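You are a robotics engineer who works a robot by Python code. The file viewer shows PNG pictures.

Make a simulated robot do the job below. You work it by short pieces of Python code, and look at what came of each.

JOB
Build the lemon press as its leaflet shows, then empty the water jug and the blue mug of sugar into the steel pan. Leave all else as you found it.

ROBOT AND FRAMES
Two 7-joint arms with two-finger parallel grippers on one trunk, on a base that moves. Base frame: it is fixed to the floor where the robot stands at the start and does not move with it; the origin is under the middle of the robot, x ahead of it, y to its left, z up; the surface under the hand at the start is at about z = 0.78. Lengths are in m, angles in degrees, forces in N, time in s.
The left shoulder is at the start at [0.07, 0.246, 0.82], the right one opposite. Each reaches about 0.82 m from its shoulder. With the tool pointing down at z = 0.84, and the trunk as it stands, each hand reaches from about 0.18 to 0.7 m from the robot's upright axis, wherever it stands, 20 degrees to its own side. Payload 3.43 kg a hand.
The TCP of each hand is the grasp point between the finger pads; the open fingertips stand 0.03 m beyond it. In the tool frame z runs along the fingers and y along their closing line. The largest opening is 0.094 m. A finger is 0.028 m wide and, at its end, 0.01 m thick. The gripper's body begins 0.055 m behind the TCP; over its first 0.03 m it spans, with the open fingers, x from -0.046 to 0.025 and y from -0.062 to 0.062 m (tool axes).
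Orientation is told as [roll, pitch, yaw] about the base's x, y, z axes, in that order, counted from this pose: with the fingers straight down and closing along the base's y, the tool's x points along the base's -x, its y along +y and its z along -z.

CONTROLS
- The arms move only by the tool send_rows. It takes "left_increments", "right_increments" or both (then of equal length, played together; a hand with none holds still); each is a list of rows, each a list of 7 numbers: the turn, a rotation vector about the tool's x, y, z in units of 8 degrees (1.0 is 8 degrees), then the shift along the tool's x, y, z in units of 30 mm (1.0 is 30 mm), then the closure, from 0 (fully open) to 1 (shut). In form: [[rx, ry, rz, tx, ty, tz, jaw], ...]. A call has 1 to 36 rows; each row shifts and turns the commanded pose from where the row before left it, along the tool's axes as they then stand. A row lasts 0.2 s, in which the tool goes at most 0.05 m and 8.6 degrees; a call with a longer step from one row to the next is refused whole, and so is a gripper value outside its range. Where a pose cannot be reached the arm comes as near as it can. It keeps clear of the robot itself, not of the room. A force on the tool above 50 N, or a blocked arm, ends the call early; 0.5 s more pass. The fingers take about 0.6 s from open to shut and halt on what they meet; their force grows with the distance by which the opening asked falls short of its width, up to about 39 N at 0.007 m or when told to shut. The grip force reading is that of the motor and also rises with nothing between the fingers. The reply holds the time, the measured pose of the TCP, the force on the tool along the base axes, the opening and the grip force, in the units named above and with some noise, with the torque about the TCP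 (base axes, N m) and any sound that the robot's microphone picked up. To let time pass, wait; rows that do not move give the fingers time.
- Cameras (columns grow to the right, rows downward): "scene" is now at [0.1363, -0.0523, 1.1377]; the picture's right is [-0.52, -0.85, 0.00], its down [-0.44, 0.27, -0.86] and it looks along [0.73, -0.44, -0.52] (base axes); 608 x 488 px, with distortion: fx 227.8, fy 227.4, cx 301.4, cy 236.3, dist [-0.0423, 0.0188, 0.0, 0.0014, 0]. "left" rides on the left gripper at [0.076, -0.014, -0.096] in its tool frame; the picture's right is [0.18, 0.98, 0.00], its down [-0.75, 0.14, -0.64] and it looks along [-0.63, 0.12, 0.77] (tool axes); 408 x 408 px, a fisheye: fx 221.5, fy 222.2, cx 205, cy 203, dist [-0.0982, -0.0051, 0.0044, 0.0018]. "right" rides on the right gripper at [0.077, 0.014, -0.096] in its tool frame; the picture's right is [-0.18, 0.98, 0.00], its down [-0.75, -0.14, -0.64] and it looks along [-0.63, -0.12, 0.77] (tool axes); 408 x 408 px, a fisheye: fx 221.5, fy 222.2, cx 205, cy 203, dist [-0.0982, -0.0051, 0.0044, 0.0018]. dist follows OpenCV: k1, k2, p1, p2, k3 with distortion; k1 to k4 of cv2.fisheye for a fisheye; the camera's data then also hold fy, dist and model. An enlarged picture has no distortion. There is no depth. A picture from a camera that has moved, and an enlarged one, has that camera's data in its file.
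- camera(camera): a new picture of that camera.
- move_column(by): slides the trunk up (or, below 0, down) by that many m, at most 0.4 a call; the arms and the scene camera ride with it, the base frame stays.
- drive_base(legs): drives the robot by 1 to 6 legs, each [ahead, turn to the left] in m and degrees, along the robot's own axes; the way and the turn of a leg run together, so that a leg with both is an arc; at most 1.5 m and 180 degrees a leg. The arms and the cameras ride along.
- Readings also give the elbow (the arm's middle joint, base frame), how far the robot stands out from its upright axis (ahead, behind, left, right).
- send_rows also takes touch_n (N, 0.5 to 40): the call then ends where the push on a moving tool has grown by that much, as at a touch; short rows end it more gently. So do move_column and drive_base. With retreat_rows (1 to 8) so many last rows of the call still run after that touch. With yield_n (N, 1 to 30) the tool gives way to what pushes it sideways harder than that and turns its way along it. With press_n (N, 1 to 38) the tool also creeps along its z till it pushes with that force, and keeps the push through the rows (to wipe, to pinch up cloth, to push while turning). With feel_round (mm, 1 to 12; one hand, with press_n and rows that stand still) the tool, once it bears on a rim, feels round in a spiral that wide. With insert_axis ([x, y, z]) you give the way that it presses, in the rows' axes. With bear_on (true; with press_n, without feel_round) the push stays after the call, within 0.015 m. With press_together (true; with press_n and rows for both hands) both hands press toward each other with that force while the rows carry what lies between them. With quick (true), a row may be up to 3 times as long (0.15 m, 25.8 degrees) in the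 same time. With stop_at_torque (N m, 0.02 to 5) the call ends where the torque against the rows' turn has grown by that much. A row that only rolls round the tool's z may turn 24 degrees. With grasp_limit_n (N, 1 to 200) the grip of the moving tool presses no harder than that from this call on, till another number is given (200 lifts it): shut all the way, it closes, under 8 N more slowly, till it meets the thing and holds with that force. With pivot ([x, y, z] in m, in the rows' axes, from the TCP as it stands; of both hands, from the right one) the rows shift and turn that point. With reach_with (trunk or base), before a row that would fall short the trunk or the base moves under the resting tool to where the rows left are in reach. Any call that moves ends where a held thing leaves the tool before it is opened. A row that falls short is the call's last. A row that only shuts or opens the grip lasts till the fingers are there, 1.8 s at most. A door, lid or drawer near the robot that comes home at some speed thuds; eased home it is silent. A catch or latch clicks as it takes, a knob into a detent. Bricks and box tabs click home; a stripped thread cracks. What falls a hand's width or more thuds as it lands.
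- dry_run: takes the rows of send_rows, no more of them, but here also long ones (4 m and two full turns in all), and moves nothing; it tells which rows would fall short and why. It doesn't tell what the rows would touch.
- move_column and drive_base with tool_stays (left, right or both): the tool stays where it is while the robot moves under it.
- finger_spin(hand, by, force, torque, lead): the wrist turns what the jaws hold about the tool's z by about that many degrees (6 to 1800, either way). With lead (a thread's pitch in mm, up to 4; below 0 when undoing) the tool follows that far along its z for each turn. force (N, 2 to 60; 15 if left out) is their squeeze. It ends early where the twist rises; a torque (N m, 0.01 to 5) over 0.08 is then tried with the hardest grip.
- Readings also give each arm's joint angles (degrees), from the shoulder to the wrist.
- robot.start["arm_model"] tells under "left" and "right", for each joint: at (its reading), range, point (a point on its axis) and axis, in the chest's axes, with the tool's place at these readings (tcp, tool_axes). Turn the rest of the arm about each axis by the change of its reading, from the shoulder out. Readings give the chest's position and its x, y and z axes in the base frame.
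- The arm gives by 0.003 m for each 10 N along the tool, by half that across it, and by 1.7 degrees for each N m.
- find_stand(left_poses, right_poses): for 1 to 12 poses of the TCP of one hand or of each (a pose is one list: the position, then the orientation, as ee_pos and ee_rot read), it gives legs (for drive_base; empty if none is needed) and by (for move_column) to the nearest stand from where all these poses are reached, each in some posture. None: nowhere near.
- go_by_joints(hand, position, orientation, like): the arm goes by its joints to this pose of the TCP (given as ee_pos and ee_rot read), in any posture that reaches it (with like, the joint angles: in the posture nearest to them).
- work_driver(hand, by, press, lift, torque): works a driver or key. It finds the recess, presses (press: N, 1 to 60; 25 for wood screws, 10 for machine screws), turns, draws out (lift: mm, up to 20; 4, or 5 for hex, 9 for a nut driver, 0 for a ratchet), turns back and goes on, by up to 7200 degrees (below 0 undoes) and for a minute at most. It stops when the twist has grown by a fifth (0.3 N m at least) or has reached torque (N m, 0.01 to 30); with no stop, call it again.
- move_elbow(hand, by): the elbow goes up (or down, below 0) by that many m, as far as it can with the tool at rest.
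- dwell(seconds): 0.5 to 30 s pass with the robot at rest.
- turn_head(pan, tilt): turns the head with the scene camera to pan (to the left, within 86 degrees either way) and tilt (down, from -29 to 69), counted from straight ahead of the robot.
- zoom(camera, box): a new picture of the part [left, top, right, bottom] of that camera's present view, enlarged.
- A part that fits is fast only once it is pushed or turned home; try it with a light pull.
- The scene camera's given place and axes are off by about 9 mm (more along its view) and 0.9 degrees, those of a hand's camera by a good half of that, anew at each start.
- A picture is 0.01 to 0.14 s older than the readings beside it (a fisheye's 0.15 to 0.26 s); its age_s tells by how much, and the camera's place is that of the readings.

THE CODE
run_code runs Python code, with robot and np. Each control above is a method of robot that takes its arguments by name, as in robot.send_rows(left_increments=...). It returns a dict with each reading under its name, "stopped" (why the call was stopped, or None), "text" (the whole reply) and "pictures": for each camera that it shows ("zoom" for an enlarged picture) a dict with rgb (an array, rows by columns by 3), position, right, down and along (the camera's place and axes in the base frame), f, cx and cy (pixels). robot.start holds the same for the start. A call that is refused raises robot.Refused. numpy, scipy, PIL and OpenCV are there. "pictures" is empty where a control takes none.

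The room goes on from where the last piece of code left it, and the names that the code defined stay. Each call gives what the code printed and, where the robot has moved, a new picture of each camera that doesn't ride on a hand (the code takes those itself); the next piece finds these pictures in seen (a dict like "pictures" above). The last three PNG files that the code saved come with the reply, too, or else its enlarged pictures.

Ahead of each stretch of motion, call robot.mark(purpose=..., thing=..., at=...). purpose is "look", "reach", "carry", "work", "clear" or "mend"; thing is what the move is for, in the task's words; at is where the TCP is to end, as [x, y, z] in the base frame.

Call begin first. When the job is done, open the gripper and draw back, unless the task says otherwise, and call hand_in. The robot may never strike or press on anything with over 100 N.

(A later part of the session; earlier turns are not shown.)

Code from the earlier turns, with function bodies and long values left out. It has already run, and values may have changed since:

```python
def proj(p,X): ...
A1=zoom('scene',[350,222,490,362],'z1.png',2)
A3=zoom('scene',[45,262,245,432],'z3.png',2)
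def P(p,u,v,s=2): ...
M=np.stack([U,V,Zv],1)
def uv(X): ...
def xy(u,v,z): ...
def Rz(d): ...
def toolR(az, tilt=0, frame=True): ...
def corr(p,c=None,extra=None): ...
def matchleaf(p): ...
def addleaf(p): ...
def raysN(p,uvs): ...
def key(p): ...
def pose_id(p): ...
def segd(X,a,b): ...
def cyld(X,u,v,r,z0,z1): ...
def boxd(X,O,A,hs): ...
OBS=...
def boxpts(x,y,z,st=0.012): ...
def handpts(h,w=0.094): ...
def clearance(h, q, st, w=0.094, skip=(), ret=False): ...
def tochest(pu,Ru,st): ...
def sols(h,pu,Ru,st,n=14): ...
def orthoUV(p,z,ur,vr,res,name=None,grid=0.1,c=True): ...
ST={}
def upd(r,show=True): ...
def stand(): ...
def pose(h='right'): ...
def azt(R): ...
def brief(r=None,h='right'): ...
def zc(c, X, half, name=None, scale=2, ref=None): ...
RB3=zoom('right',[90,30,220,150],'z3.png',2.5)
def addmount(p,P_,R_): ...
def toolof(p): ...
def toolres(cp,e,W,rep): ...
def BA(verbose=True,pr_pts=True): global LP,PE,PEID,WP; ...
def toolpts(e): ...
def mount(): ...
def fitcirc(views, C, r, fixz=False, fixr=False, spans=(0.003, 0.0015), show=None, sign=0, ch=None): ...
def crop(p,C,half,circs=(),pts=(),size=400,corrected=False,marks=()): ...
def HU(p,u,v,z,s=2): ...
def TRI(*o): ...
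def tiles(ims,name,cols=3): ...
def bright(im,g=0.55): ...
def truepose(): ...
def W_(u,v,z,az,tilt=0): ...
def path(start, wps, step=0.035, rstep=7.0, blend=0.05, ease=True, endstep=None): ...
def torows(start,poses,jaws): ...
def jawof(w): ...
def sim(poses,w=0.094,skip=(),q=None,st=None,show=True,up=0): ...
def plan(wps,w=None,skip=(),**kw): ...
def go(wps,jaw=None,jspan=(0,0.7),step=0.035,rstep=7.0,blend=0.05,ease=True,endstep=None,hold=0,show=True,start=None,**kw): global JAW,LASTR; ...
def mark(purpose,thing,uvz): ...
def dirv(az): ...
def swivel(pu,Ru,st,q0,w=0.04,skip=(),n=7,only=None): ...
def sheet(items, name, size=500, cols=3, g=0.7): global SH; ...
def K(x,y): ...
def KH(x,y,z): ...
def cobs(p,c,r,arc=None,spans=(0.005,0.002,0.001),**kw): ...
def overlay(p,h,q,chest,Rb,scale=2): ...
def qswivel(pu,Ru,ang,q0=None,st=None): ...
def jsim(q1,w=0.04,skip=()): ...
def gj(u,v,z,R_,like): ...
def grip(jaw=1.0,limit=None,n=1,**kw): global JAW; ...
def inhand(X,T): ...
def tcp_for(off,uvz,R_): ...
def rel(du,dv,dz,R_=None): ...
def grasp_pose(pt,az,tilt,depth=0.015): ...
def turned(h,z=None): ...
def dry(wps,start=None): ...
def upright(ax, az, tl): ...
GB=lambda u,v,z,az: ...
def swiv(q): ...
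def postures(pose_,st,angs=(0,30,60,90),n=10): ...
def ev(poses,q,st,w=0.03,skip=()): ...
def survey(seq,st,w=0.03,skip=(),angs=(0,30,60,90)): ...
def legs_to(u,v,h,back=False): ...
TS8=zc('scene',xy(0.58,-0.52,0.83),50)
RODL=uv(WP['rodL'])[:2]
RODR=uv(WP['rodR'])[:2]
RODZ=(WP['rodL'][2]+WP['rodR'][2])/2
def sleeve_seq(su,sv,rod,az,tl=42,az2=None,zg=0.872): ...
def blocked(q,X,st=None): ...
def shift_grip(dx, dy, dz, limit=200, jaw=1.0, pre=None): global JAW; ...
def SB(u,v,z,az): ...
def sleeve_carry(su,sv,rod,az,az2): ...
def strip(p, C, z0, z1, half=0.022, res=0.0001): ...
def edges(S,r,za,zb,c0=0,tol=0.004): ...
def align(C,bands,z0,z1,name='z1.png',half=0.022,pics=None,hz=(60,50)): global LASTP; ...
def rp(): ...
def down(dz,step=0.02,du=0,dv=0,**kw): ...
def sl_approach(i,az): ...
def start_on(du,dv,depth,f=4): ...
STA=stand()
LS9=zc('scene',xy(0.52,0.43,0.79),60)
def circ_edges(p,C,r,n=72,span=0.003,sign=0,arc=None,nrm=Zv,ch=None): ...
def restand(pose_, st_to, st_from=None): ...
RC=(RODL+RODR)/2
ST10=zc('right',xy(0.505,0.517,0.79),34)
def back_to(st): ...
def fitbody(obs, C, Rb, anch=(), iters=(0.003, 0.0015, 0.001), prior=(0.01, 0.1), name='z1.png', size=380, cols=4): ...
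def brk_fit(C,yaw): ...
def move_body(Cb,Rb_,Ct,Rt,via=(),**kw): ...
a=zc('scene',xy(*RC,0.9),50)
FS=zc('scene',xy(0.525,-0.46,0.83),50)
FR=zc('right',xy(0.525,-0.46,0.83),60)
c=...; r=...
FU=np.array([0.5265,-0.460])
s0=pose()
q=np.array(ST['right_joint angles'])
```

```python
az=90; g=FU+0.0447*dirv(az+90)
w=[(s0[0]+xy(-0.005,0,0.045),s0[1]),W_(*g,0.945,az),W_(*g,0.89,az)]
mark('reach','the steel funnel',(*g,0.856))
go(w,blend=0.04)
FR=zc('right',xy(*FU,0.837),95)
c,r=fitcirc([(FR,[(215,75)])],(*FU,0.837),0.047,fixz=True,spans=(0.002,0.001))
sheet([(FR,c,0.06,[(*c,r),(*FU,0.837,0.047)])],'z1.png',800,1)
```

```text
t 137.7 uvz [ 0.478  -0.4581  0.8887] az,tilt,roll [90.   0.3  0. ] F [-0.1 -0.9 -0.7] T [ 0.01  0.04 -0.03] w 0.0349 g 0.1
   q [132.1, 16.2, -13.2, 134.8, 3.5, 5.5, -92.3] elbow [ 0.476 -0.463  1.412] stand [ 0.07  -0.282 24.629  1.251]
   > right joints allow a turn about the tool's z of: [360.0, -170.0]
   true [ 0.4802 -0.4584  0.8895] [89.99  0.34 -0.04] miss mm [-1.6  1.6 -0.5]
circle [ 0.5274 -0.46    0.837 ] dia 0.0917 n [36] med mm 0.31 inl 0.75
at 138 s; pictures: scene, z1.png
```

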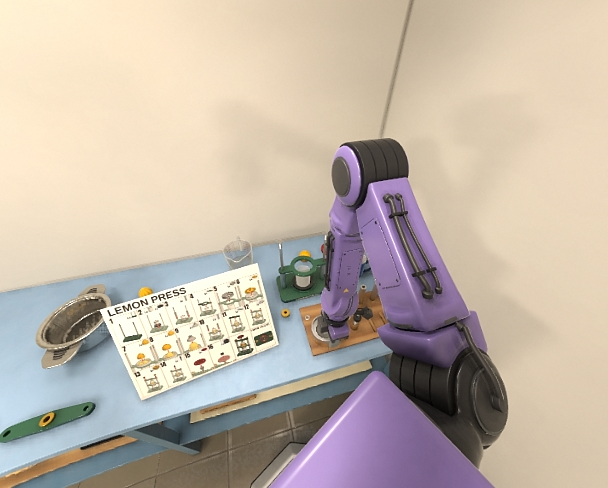

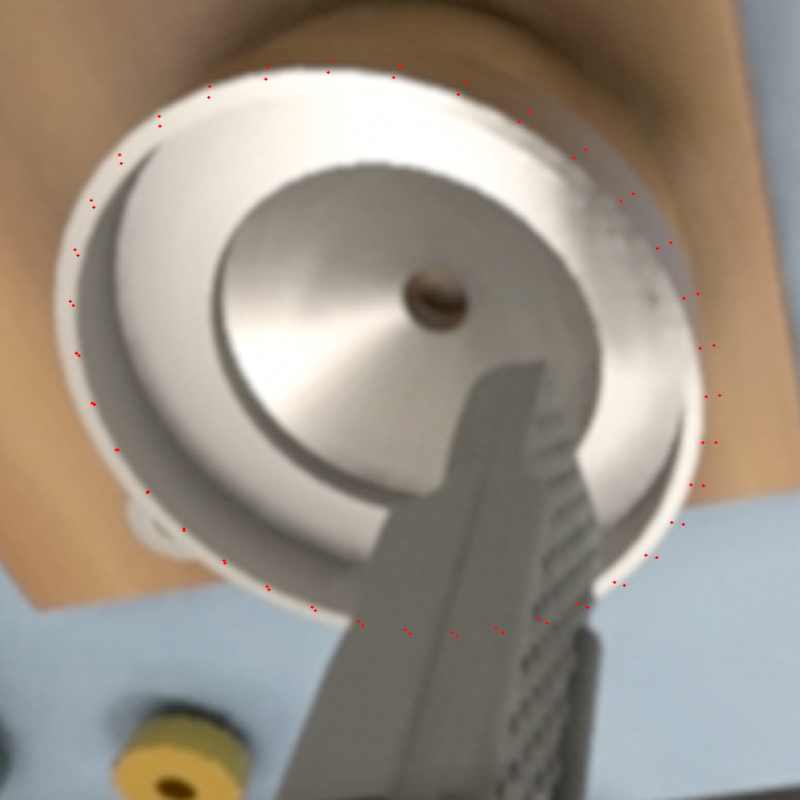

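```python
FU2=np.array([0.5287,-0.4593]); g=FU2+0.0447*dirv(180)
go([W_(*g,0.8565,90)],step=0.015,endstep=0.003,jaw=jawof(0.022),show=False)
grip(1.0,25)
T0=truepose(); print(uv(T0[0]))
FR=zc('right',xy(*FU,0.837),110)
sheet([(FR,(*FU2,0.837),0.06,[(*FU2,0.837,0.047)])],'z1.png',700,1)
```

```text
t 141.1 uvz [ 0.4829 -0.459   0.856 ] az,tilt,roll [90.1 -0.1  0.1] F [ 0.5 -0.5  0.8] T [-0.03 -0.01  0.  ] w 0.0039 g 23.6
   q [124.2, 17.4, -11.1, 129.6, 2.4, 8.2, -92.3] elbow [ 0.493 -0.461  1.378] stand [ 0.07  -0.282 24.629  1.251]
   > right joints allow a turn about the tool's z of: [360.0, -160.0]
[ 0.4841 -0.4599  0.8561]
at 141 s; pictures: scene, z1.png
```

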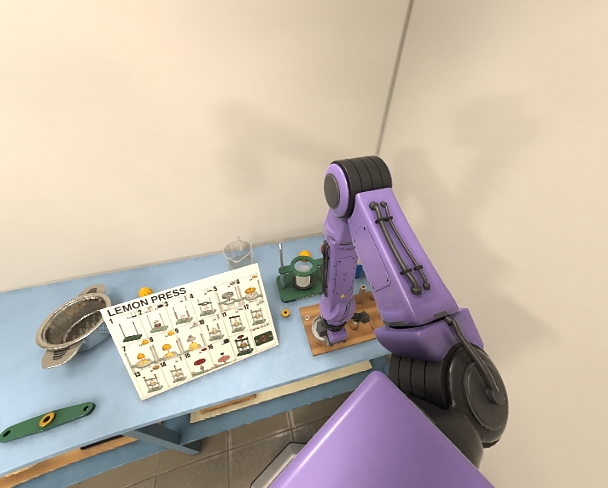

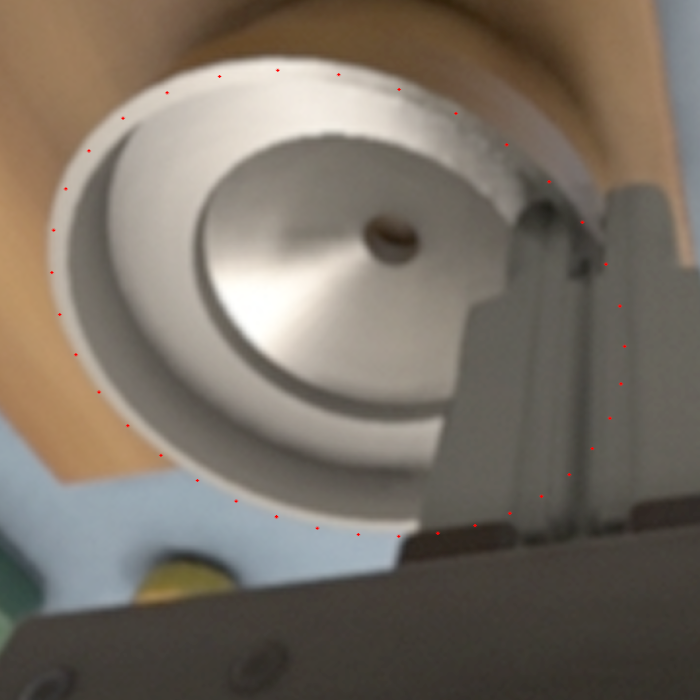

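```python
offF=inhand(xy(0.529,-0.4610,0.837),T0); print(offF)
FB=lambda u,v,z: tcp_for(offF,(u,v,z),toolR(90))
w=[(T0[0]+xy(0,0,0.085),T0[1]),FB(0.64,-0.446,0.995),FB(*RC,0.995),FB(*RC,0.955)]
plan(w,0.005,skip=('funnel','bracket'),blend=0.03)
mark('carry','the steel funnel',uv(FB(*RC,0.928)[0]))
go(w[:3]+[FB(*RC,0.975)],blend=0.03)
T1=truepose(); c=uv(T1[0]+T1[1]@offF)
a=zc('scene',xy(*c)-xy(0,0,0.03),50); b=zc('right',xy(*c),110)
sheet([(a,c-[0,0,0.03],0.1,[(*c,0.047),(*RC,0.908,0.049)]),(b,c,0.06,[(*c,0.047),(*RC,0.908,0.049)])],'z1.png',750,2)
```

```text
[ 0.0009 -0.045   0.019 ]
sim n 13 err 0.000 q [130.  14. -15.  91.  16. -44. -77.] elbow [ 0.479 -0.45   1.41 ] [('body-rodL', 0.032, 12), ('cam-rodR', 0.039, 12), ('body-rodR', 0.053, 12), ('cam-rodL', 0.062, 12)]
dry: every row is in reach
t 144.3 uvz [ 0.7064 -0.444   0.9936] az,tilt,roll [90.1  0.2 -0.2] F [-0.2  0.  -0.6] T [-0.    0.03 -0.01] w 0.0039 g 23.7
   q [133.2, 11.7, -16.9, 92.8, 19.3, -45.9, -79.1] elbow [ 0.468 -0.441  1.424] stand [ 0.07  -0.282 24.629  1.251]
   > right joints allow a turn about the tool's z of: [270.0, -150.0]
   true [ 0.7068 -0.4463  0.9942] [90.1   0.15 -0.26] miss mm [-0.6 -2.9  0.2]
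at 144 s; pictures: scene, z1.png
```

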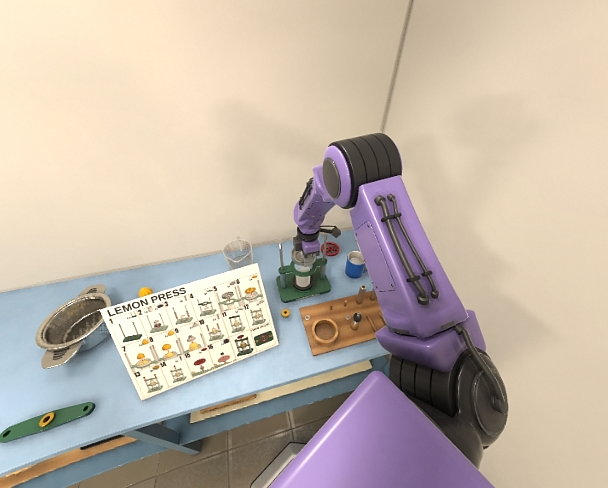

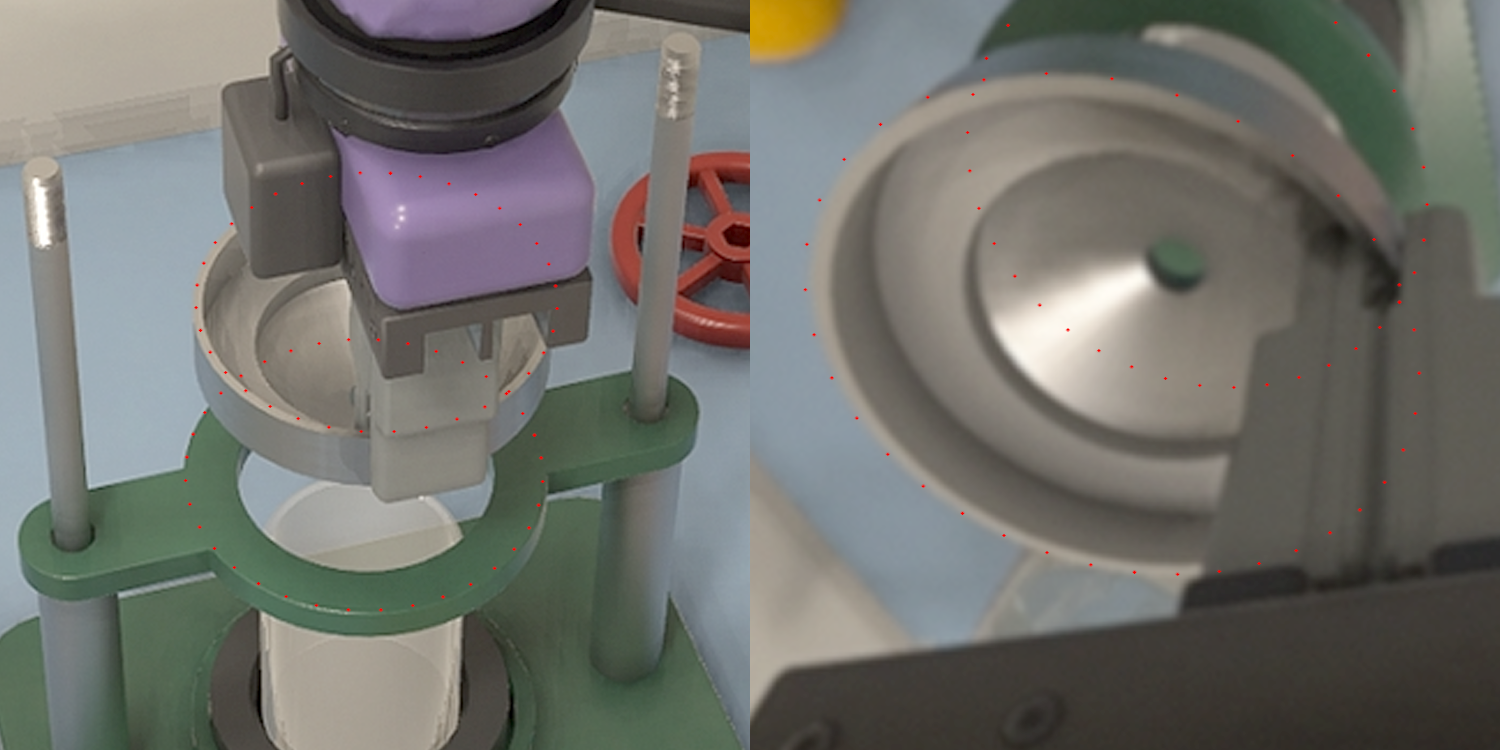

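```python
cb,rb=fitcirc([(a,[(100,250)])],(*RC,0.9075),0.0345,fixz=True,fixr=True,spans=(0.002,0.001))
obs=[(a,(0,0,0),0.047,[(50,100)],{}),(a,(0,0,0),0.0445,[(55,150)],{}),(b,(0,0,0),0.047,[(300,80)],{}),(b,(0,0,0),0.0445,[(320,70)],{}),(b,(0,0,-0.0155),0.030,[(215,80)],{})]
Cb,Rb_,x=fitbody(obs[:4],c-[0,0,0.001],M,[(a,(*RODL,RODZ),0.004),(a,(*RODR,RODZ),0.004)],iters=(0.002,0.0012,0.001),cols=3,size=500)
```

```text
circle [ 0.7513 -0.4444  0.9075] dia 0.0690 n [28] med mm 0.17 inl 0.93
body [ 0.7521 -0.4462  0.9738] normal lean deg (u,v) [-0.73  0.35] yaw 0.0 cam shifts [ 0.1 -0.   0.1] [0.2 0.  0.1] sd [1.3 0.8 2.2] [1.31 0.83 5.73]
at 144 s; pictures: z1.png
```

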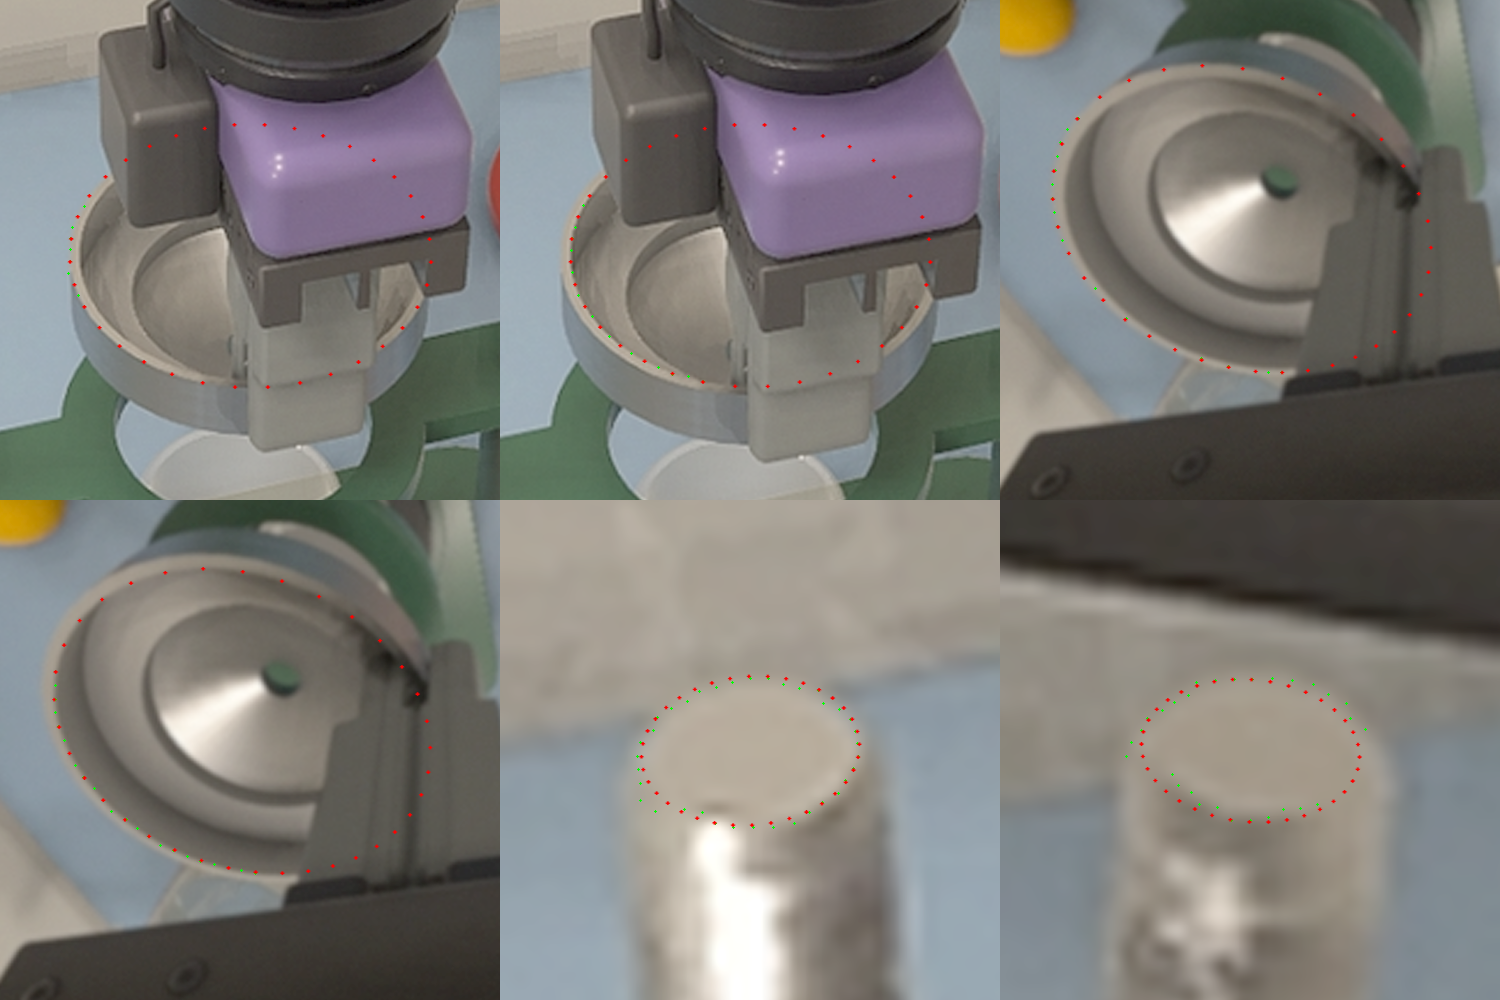

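```python
down(0.028,step=0.012,du=-0.0008,dv=0.0018,show=False)
down(0.03,step=0.005,ease=False,touch_n=4)
T1=truepose(); c=uv(T1[0]+T1[1]@offF); print(c)
a=zc('scene',xy(*c),50); b=zc('right',xy(*c),110)
sheet([(a,c,0.08),(b,c,0.065)],'z1.png',700,2)
```

```text
t 147.4 uvz [ 0.7073 -0.4412  0.9448] az,tilt,roll [90.   0.1 -0.2] F [ 0.   0.  -0.7] T [ 0.    0.04 -0.02] w 0.004 g 24.9
   q [126.0, 13.3, -14.7, 90.0, 17.9, -40.6, -80.3] elbow [ 0.489 -0.444  1.39 ] stand [ 0.071 -0.283 24.629  1.25 ]
   STOPPED: stopped in row 6 (right hand): the force on the tool changed by as much as was asked; the commanded pose now lies on the row's line, as far along as the tool got
   > right joints allow a turn about the tool's z of: [280.0, -140.0]
   > stopped in row 6 (right hand): the force on the tool changed by as much as was asked; the commanded pose now lies on the row's line, as far along as the tool got
   true [ 0.7069 -0.4435  0.9456] [90.05  0.1  -0.29] miss mm [-0.5 -1.2  9.2]
[ 0.752  -0.4444  0.9268]
at 147 s; pictures: scene, z1.png
```

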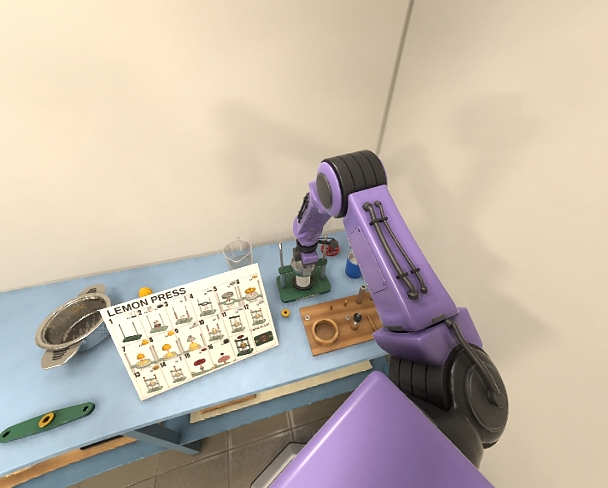

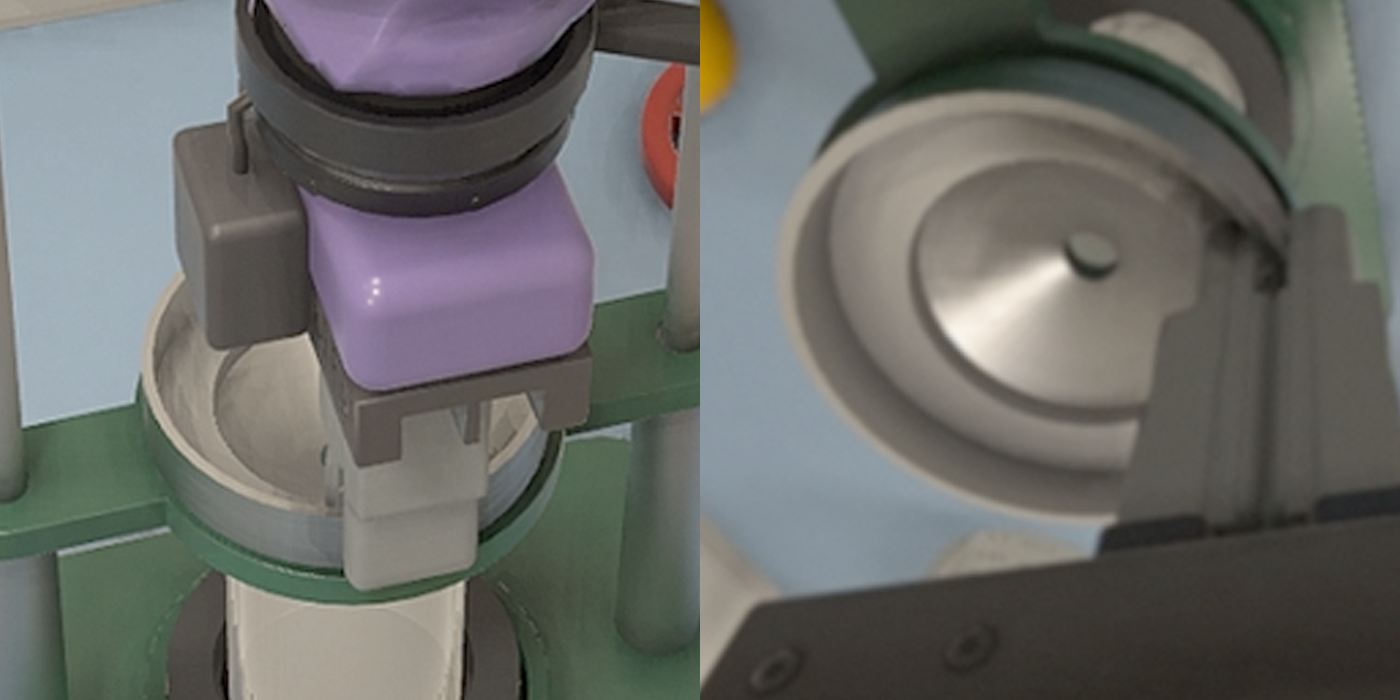

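```python
mark('clear','the steel funnel',(0.68,-0.43,1.12))
grip(jawof(0.02))
s0=pose()
w=[(s0[0]+xy(0,0,0.05),s0[1]),W_(0.67,-0.42,1.125,55)]
plan(w,0.03,skip=('bracket',))
go(w,jaw=jawof(0.035),jspan=(0.3,1))
a=zc('scene',xy(*RC,0.92),50)
c,r=fitcirc([(a,[(280,80)])],(*RC,0.927),0.047,fixz=True,spans=(0.002,0.001)); FC=c[:2]
st_=TRI(P(A3,224,772),(LS9,*proj(corr(LS9),xy(0.505,0.517,0.80)))); 
sheet([(a,c,0.07,[(*c,r)]),(LS9,(0.505,0.515,0.79),0.05),(ST10,(0.505,0.515,0.79),0.05),(A3,(0.505,0.515,0.79),0.05)],'z1.png',400,4)
def trip(u,v):
    lg=legs_to(u,v,0)[:2]; print(lg); upd(robot.drive_base(legs=lg))
mark('reach','the yellow strainer',(0.505,0.515,0.82))
trip(0.11,0.07)
```

```text
t 148.0 uvz [ 0.7065 -0.4419  0.9452] az,tilt,roll [90.1  0.1 -0.2] F [ 0.2  0.7 -0.4] T [-0.01 -0.    0.02] w 0.0204 g 0.1
   q [125.9, 13.4, -14.6, 90.0, 17.9, -40.6, -80.3] elbow [ 0.489 -0.444  1.39 ] stand [ 0.071 -0.283 24.635  1.251]
   > right joints allow a turn about the tool's z of: [280.0, -140.0]
sim n 9 err 0.000 q [151.  -3. -23. 102.  33. -62. -42.] elbow [ 0.385 -0.408  1.492] [('body-rodL', 0.032, 1), ('cam-rodR', 0.033, 0), ('cam-rodL', 0.054, 0), ('body-rodR', 0.054, 0)]
dry: every row is in reach
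t 150.3 uvz [ 0.6679 -0.4192  1.1252] az,tilt,roll [55.2 -0.  -0.4] F [-0.5  0.7  0.1] T [ 0.01 -0.02 -0.05] w 0.035 g 0.0
   q [151.5, -2.8, -22.4, 102.0, 32.8, -62.0, -42.4] elbow [ 0.381 -0.408  1.492] stand [ 0.068 -0.282 24.629  1.251]
   > right joints allow a turn about the tool's z of: [100.0, -200.0]
   true [ 0.6678 -0.4182  1.1252] [55.21  0.17 -0.18] miss mm [-2.2  1.8  0.2]
circle [ 0.7484 -0.4461  0.927 ] dia 0.0996 n [19] med mm 0.10 inl 0.95
[[0, 58.63247432703071], [0.35446421532039035, 0]]
t 156.2 uvz [0.544  0.5169 1.1247] az,tilt,roll [113.6  -0.3   0. ] F [-0.4 -0.7 -0.5] T [0.01 0.   0.01] w 0.035 g 0.0
   q [151.3, -2.8, -22.4, 101.6, 32.7, -62.6, -42.0] elbow [0.382 0.277 1.494] stand [ 0.115  0.079 82.972  1.25 ]
at 156 s; pictures: scene, z1.png
```

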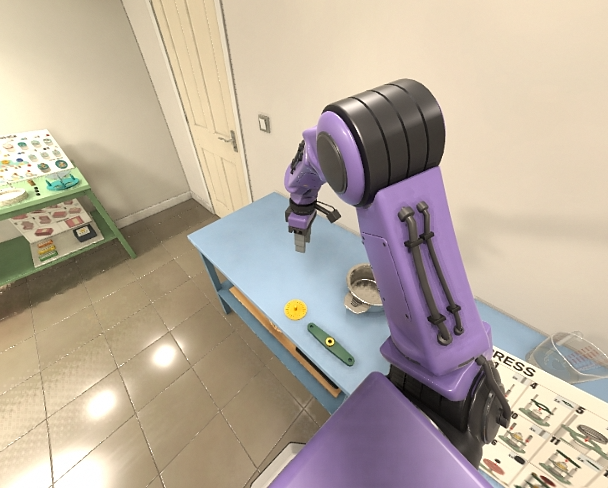

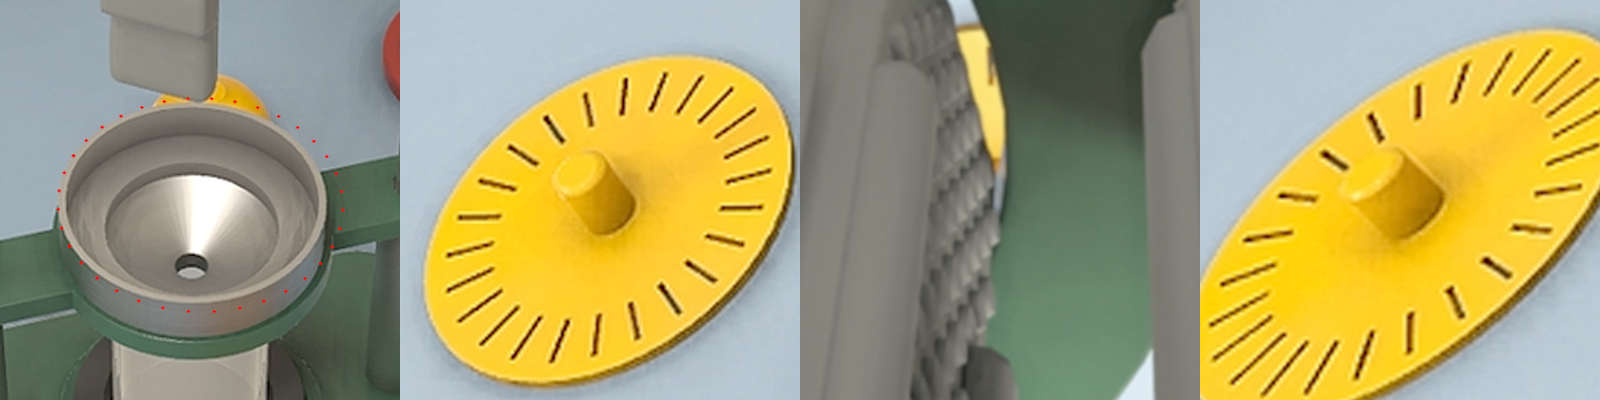

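```python
FUP=a
c,r=fitcirc([(FUP,[(280,80)])],(0.7515,-0.4444,0.927),0.047,fixz=True,fixr=True,spans=(0.0015,0.001)); FC=c[:2]
pg=[K(578,172),K(1374,173)]
s1=zc('scene',xy(0.503,0.513,0.79),50); s2=zc('right',xy(0.503,0.513,0.79),40)
YCH=(1,0.3,-1.3)
c2,r2=fitcirc([s1,LS9,(s2,None)],(0.503,0.513,0.782),0.0425,spans=(0.005,0.002,0.001),ch=YCH)
print(TRI(*pg))
pt=TRI(*pg)[0]
sheet([(FUP,c,0.06,[(*c,r)]),(s1,c2,0.05,[(*c2,r2),(*pt,0.006)]),(s2,c2,0.05,[(*c2,r2),(*pt,0.006)])],'z1.png',500,3)
```

```text
circle [ 0.75   -0.4437  0.927 ] dia 0.0940 n [30] med mm 0.15 inl 0.97
circle [0.506  0.5162 0.7815] dia 0.0851 n [72, 70, 55] med mm 0.27 inl 0.74
(array([0.5061, 0.5166, 0.8016]), array([0.0004, 0.0004]))
at 156 s; pictures: z1.png
```

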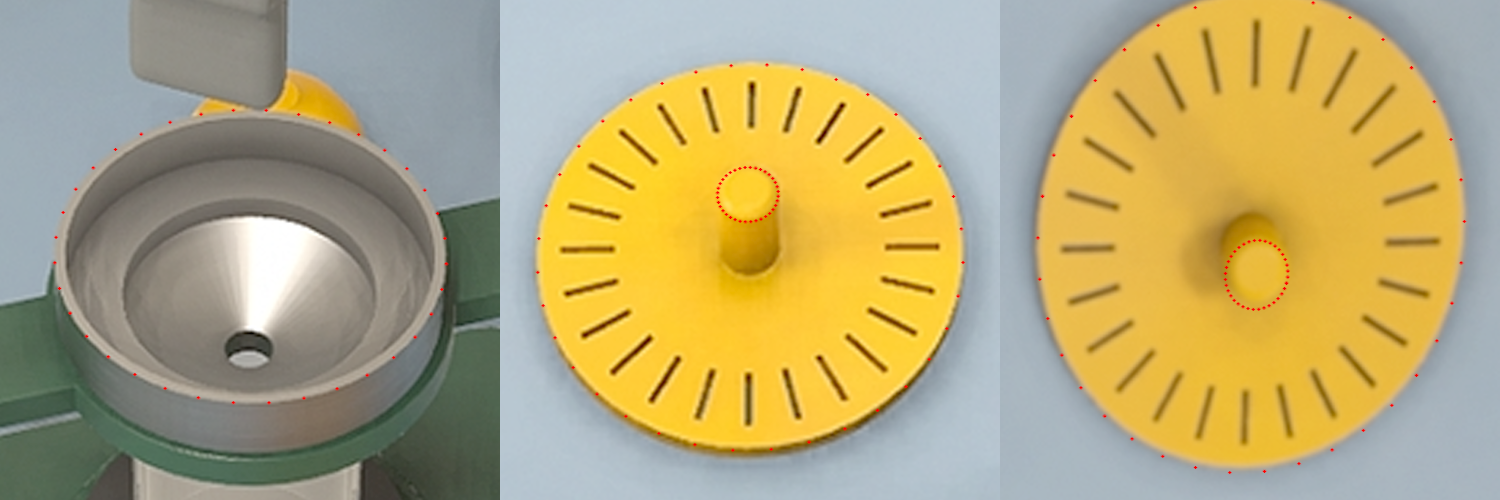

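```python
SP=np.array([0.506,0.5164]); az=104
w=[W_(*SP,0.95,az),W_(*SP,0.845,az)]
plan(w,0.035)
go(w,step=0.04,blend=0.08)
s2=zc('right',xy(*SP,0.79),100)
c2,r2=fitcirc([(s2,[(190,80)])],(*SP,0.7815),0.0425,spans=(0.004,0.001),fixz=True,ch=YCH)
sheet([(s2,c2,0.05,[(*c2,r2),(*c2[:2],0.802,0.006)])],'z1.png',600,1)
```

```text
sim n 11 err 0.000 q [112.   2. -12.  93.  36. -26. -48.] elbow [0.418 0.392 1.334] [('body-table', 0.121, 10), ('cam-pan', 0.125, 10), ('body-pan', 0.138, 10), ('cam-table', 0.144, 10)]
dry: every row is in reach
t 158.8 uvz [0.5064 0.5189 0.8459] az,tilt,roll [104.3  -0.1  -0.1] F [-0.  -0.2 -0.8] T [-0.01  0.01 -0.01] w 0.035 g 0.0
   q [112.6, 2.7, -12.0, 92.6, 33.3, -26.3, -46.7] elbow [0.421 0.391 1.336] stand [ 0.114  0.078 82.972  1.25 ]
   > right joints allow a turn about the tool's z of: [240.0, -200.0]
   true [0.5081 0.5144 0.847 ] [104.3   -0.08   0.01] miss mm [ 2.1 -2.   2. ]
circle [0.507  0.5133 0.7815] dia 0.0850 n [43] med mm 0.11 inl 1.00
at 159 s; pictures: scene, z1.png
```

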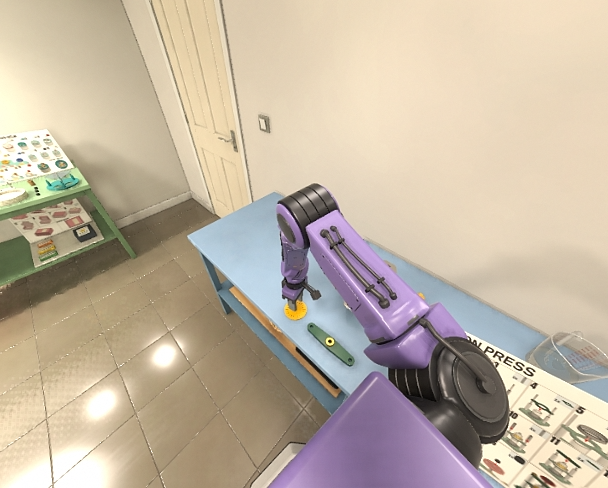

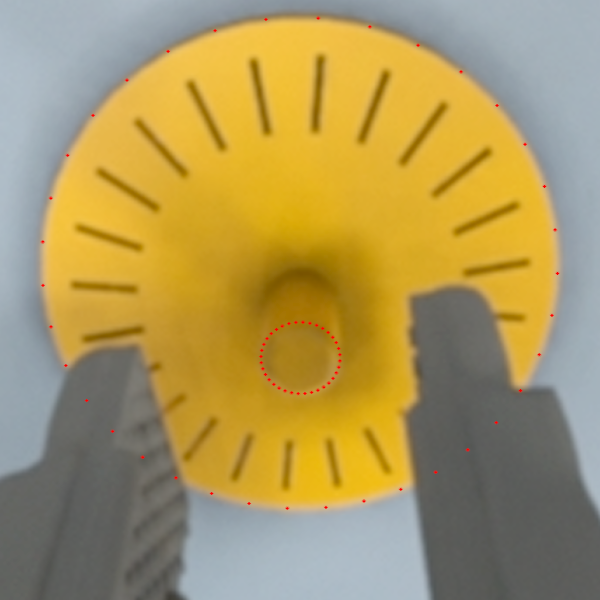

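```python
go([W_(*c2[:2],0.817,az)],step=0.015,jaw=jawof(0.026),show=False); grip(1.0,30)
FC=np.array([0.7511,-0.4442])
def fetch_back(tgt,via,what,at):
    car=restand(tgt,STA); w=via+[car]; print('car',uv(car[0]),azt(car[1]))
    plan(w,blend=0.06); mark('carry',what,at); go(w,blend=0.06,step=0.04,show=False); back_to(STA)
s0=pose()
if 0.009<ST['right_width']<0.014:
    fetch_back(W_(*FC,1.12,45),[(s0[0]+xy(0,0,0.15),s0[1])],'the yellow strainer',(*FC,0.95))
    T1=truepose(); c=uv(T1[0]+T1[1]@np.array([0,0,0.0355]))
    a=zc('scene',xy(*c),50); b=zc('right',xy(*c),115)
    sheet([(a,c,0.06,[(*c,0.0425)]),(b,c,0.055,[(*c,0.0425)])],'z1.png',600,2)
```

```text
t 161.8 uvz [0.5052 0.5159 0.8164] az,tilt,roll [103.7  -0.1  -0.1] F [ 0.5 -0.  -0.6] T [ 0.01  0.   -0.01] w 0.0105 g 28.2
   q [107.0, 2.9, -11.4, 88.5, 34.8, -24.6, -47.7] elbow [0.423 0.398 1.311] stand [ 0.114  0.078 82.972  1.252]
   > right joints allow a turn about the tool's z of: [240.0, -200.0]
car [0.6092 0.5726 1.12  ] [103.6294   0.       0.    ]
sim n 12 err 0.000 q [138.   5. -26.  79.  35. -72. -31.] elbow [0.431 0.324 1.447] [('body-table', 0.108, 0), ('cam-pan', 0.119, 0), ('cam-table', 0.131, 0), ('body-pan', 0.134, 0)]
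dry: every row is in reach
[[-0.3596354404115367, 0], [0, -58.629429176881885]]
t 169.8 uvz [ 0.7461 -0.4446  1.1216] az,tilt,roll [43.9  0.2 -0.3] F [-0.5  0.1 -0.8] T [ 0.   -0.01  0.01] w 0.0105 g 28.1
   q [138.6, 4.8, -25.4, 80.1, 34.9, -71.2, -30.5] elbow [ 0.443 -0.42   1.447] stand [ 0.071 -0.273 23.665  1.25 ]
at 170 s; pictures: scene, z1.png
```

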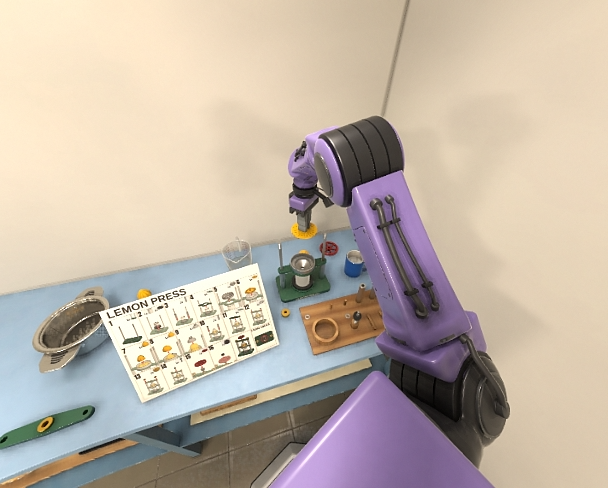

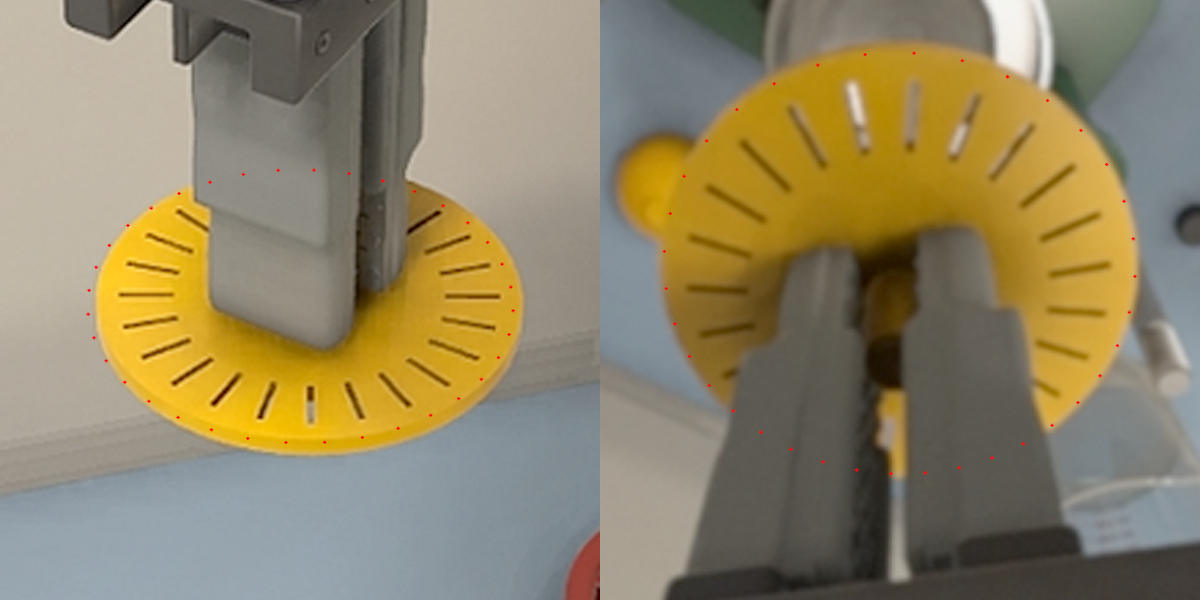

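```python
offY=np.array([0.001,0,0.0345])
w=[tcp_for(offY,(*FC,1.06),toolR(45)),tcp_for(offY,(*FC,0.938),toolR(45))]
plan(w,0.012,skip=('bracket',))
go(w)
T1=truepose(); c=uv(T1[0]+T1[1]@offY)
a=zc('scene',xy(*c),50); b=zc('right',xy(*c),125)
k=dict(ch=YCH)
Cb,Rb_,x=fitbody([(a,(0,0,0),0.0425,[(40,100)],k),(b,(0,0,0),0.0425,[(115,335)],k)],c,M,[],iters=(0.003,0.0012),cols=2,size=500,prior=(0.005,0.02),name='z2.png')
sheet([(a,c,0.06,[(*uv(Cb),0.0425),(*FC,0.9265,0.047)]),(b,c,0.06,[(*uv(Cb),0.0425),(*FC,0.9265,0.047)])],'z1.png',750,2)
```

```text
sim n 7 err 0.000 q [121.   8. -21.  77.  34. -54. -39.] elbow [ 0.492 -0.416  1.373] [('body-rodL', 0.025, 5), ('body-rodR', 0.027, 6), ('fing-rodL', 0.051, 3), ('cam-rodL', 0.052, 6)]
dry: every row is in reach
t 171.8 uvz [ 0.7509 -0.4431  0.972 ] az,tilt,roll [45.   0.2 -0.1] F [ 0.9 -1.4  0.3] T [ 0.    0.   -0.01] w 0.0105 g 28.5
   q [121.1, 8.5, -21.2, 77.2, 33.5, -53.7, -39.0] elbow [ 0.487 -0.416  1.373] stand [ 0.07  -0.274 23.688  1.25 ]
   > right joints allow a turn about the tool's z of: [220.0, -180.0]
   true [ 0.7521 -0.4441  0.9728] [44.98  0.1  -0.08] miss mm [ 0.3 -0.6  0.3]
body [ 0.7511 -0.4453  0.9384] normal lean deg (u,v) [-0.47 -0.15] yaw -0.0 cam shifts [-0.1 -0.4  0. ] [ 0.  0. -0.] sd [0.8 0.7 1.1] [0.85 0.9  1.15]
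at 172 s; pictures: scene, z2.png, z1.png
```

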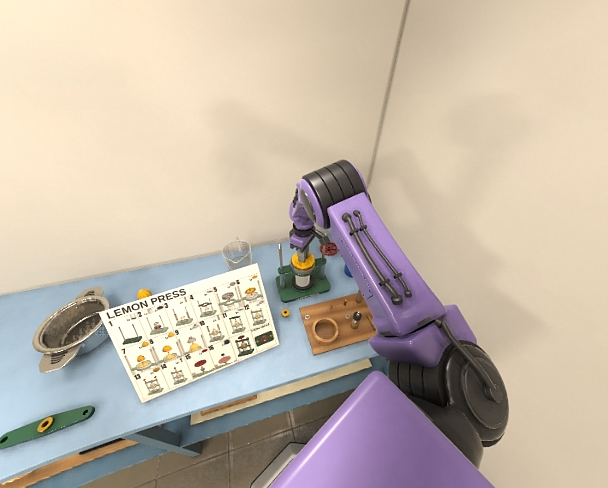

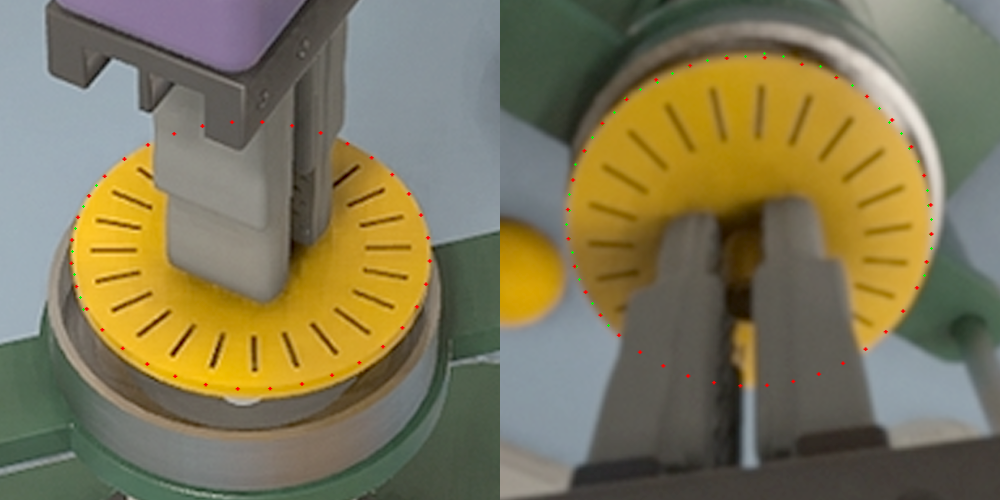

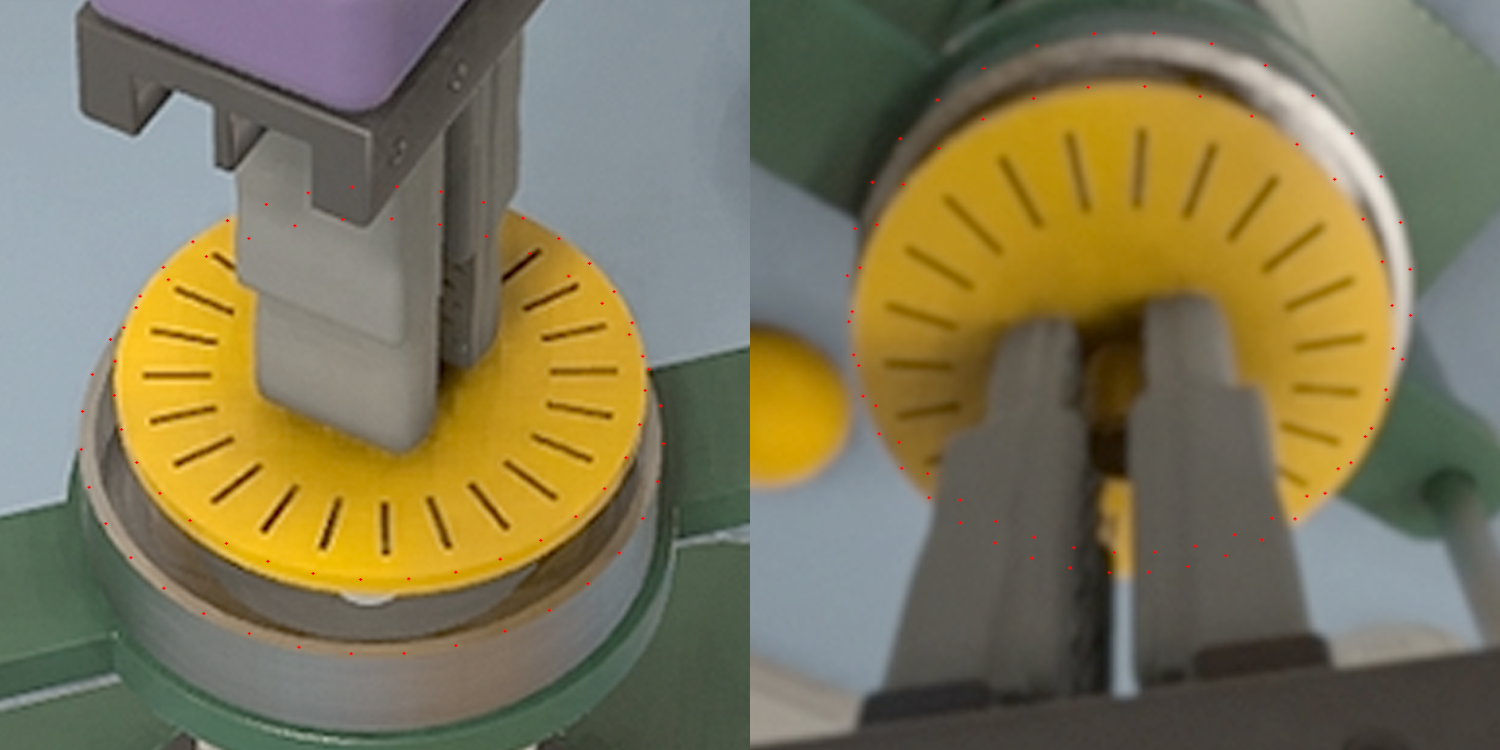

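```python
r=start_on(0,0.0012,0.034,3)
T1=truepose(); c=uv(T1[0]+T1[1]@offY); print(c)
a=zc('scene',xy(*c),50); b=zc('right',xy(*c),125)
sheet([(a,c,0.06),(b,c,0.06)],'z1.png',650,2)
```

```text
t 174.0 uvz [ 0.7504 -0.4416  0.9485] az,tilt,roll [45.   0.1 -0.1] F [-0.3  0.2 -0.2] T [0.02 0.02 0.01] w 0.0105 g 28.5
   q [117.8, 9.0, -20.1, 75.8, 33.1, -51.5, -39.5] elbow [ 0.499 -0.418  1.359] stand [ 0.07  -0.274 23.688  1.25 ]
   STOPPED: stopped in row 9 (right hand): the force on the tool changed by as much as was asked; the commanded pose now lies on the row's line, as far along as the tool got
   > right joints allow a turn about the tool's z of: [220.0, -180.0]
   > stopped in row 9 (right hand): the force on the tool changed by as much as was asked; the commanded pose now lies on the row's line, as far along as the tool got
   true [ 0.7514 -0.4427  0.9497] [45.   -0.03 -0.07] miss mm [ 0.5 -0.8 11.7]
[ 0.7507 -0.4435  0.9152]
at 174 s; pictures: scene, z1.png
```

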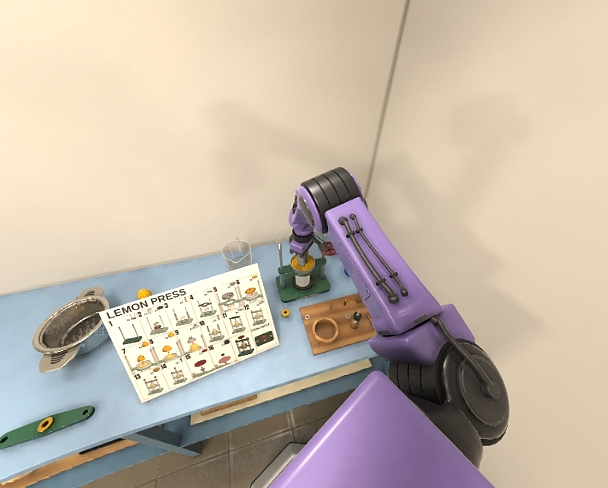

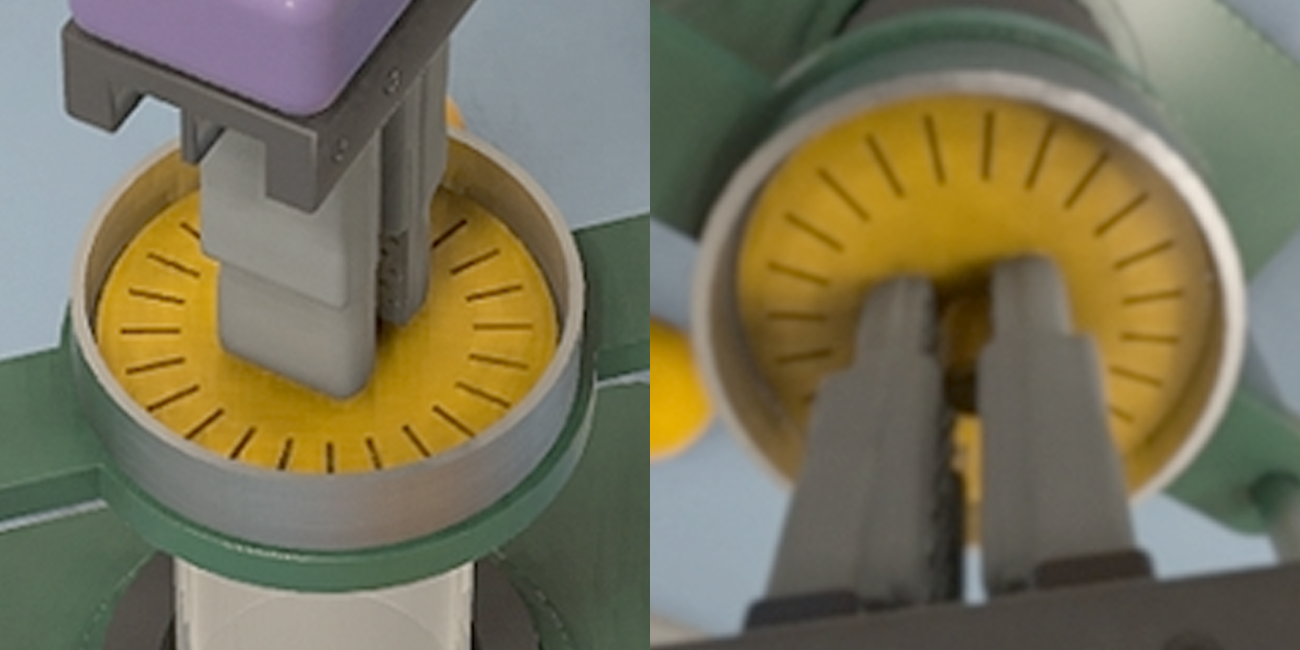

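```python
mark('clear','the yellow strainer',(0.72,-0.50,1.125))
grip(jawof(0.026))
s0=pose()
w=[(s0[0]+xy(0,0,0.13),s0[1]),W_(0.735,-0.53,1.135,40)]
plan(w,0.03,skip=('bracket',),blend=0.03)
go(w,jaw=jawof(0.075),jspan=(0.6,1),blend=0.03)
PG=zc('scene',xy(*FC,0.92),50); PGR=zc('right',xy(*FC,0.93),40)
c,r=fitcirc([(PG,[(280,80)])],(*FC,0.9145),0.0425,fixz=True,fixr=True,spans=(0.002,0.001),ch=YCH); SC=c[:2]
sheet([(PG,c,0.055,[(*c,r),(*SC,0.935,0.006)]),(PGR,c,0.055,[(*c,r),(*SC,0.935,0.006)])],'z1.png',600,2)
mark('reach','the yellow reamer cone',(0.868,0.194,0.815))
trip(0.118,-0.01)
```

```text
t 174.3 uvz [ 0.7505 -0.4416  0.9483] az,tilt,roll [45.   0.1 -0.1] F [ 0.2 -0.8  0.1] T [0.01 0.03 0.01] w 0.0258 g 0.1
   q [117.8, 9.1, -20.0, 75.7, 33.1, -51.5, -39.5] elbow [ 0.499 -0.418  1.359] stand [ 0.07  -0.274 23.694  1.25 ]
   > right joints allow a turn about the tool's z of: [220.0, -180.0]
sim n 9 err 0.000 q [143.  11. -32.  82.  32. -72. -34.] elbow [ 0.435 -0.46   1.459] [('body-rodL', 0.024, 0), ('body-rodR', 0.027, 0), ('fing-rodR', 0.033, 5), ('fing-rodL', 0.045, 2)]
dry: every row is in reach
t 176.7 uvz [ 0.7343 -0.5297  1.1339] az,tilt,roll [40.2  0.3  0.1] F [-0.8  0.   0.3] T [ 0.03 -0.02  0.  ] w 0.0748 g 0.1
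   q [143.5, 11.6, -31.4, 82.5, 31.4, -71.7, -34.2] elbow [ 0.434 -0.464  1.462] stand [ 0.07  -0.274 23.694  1.249]
   > right joints allow a turn about the tool's z of: [220.0, -190.0]
   true [ 0.7352 -0.5301  1.134 ] [40.18  0.31  0.15] miss mm [ 0.2 -0.1 -1. ]
circle [ 0.75   -0.4436  0.9145] dia 0.0850 n [33] med mm 0.15 inl 0.97
[[0, 55.94062584037698], [0.2681652646293866, 0]]
t 181.9 uvz [0.6967 0.4101 1.1349] az,tilt,roll [96.7 -0.1  0. ] F [-0.1 -0.  -0.5] T [-0.01 -0.   -0.01] w 0.0748 g 0.2
   q [143.4, 11.7, -31.3, 82.2, 31.3, -72.1, -33.9] elbow [0.476 0.198 1.46 ] stand [ 0.116 -0.002 80.149  1.25 ]
at 182 s; pictures: scene, z1.png
```

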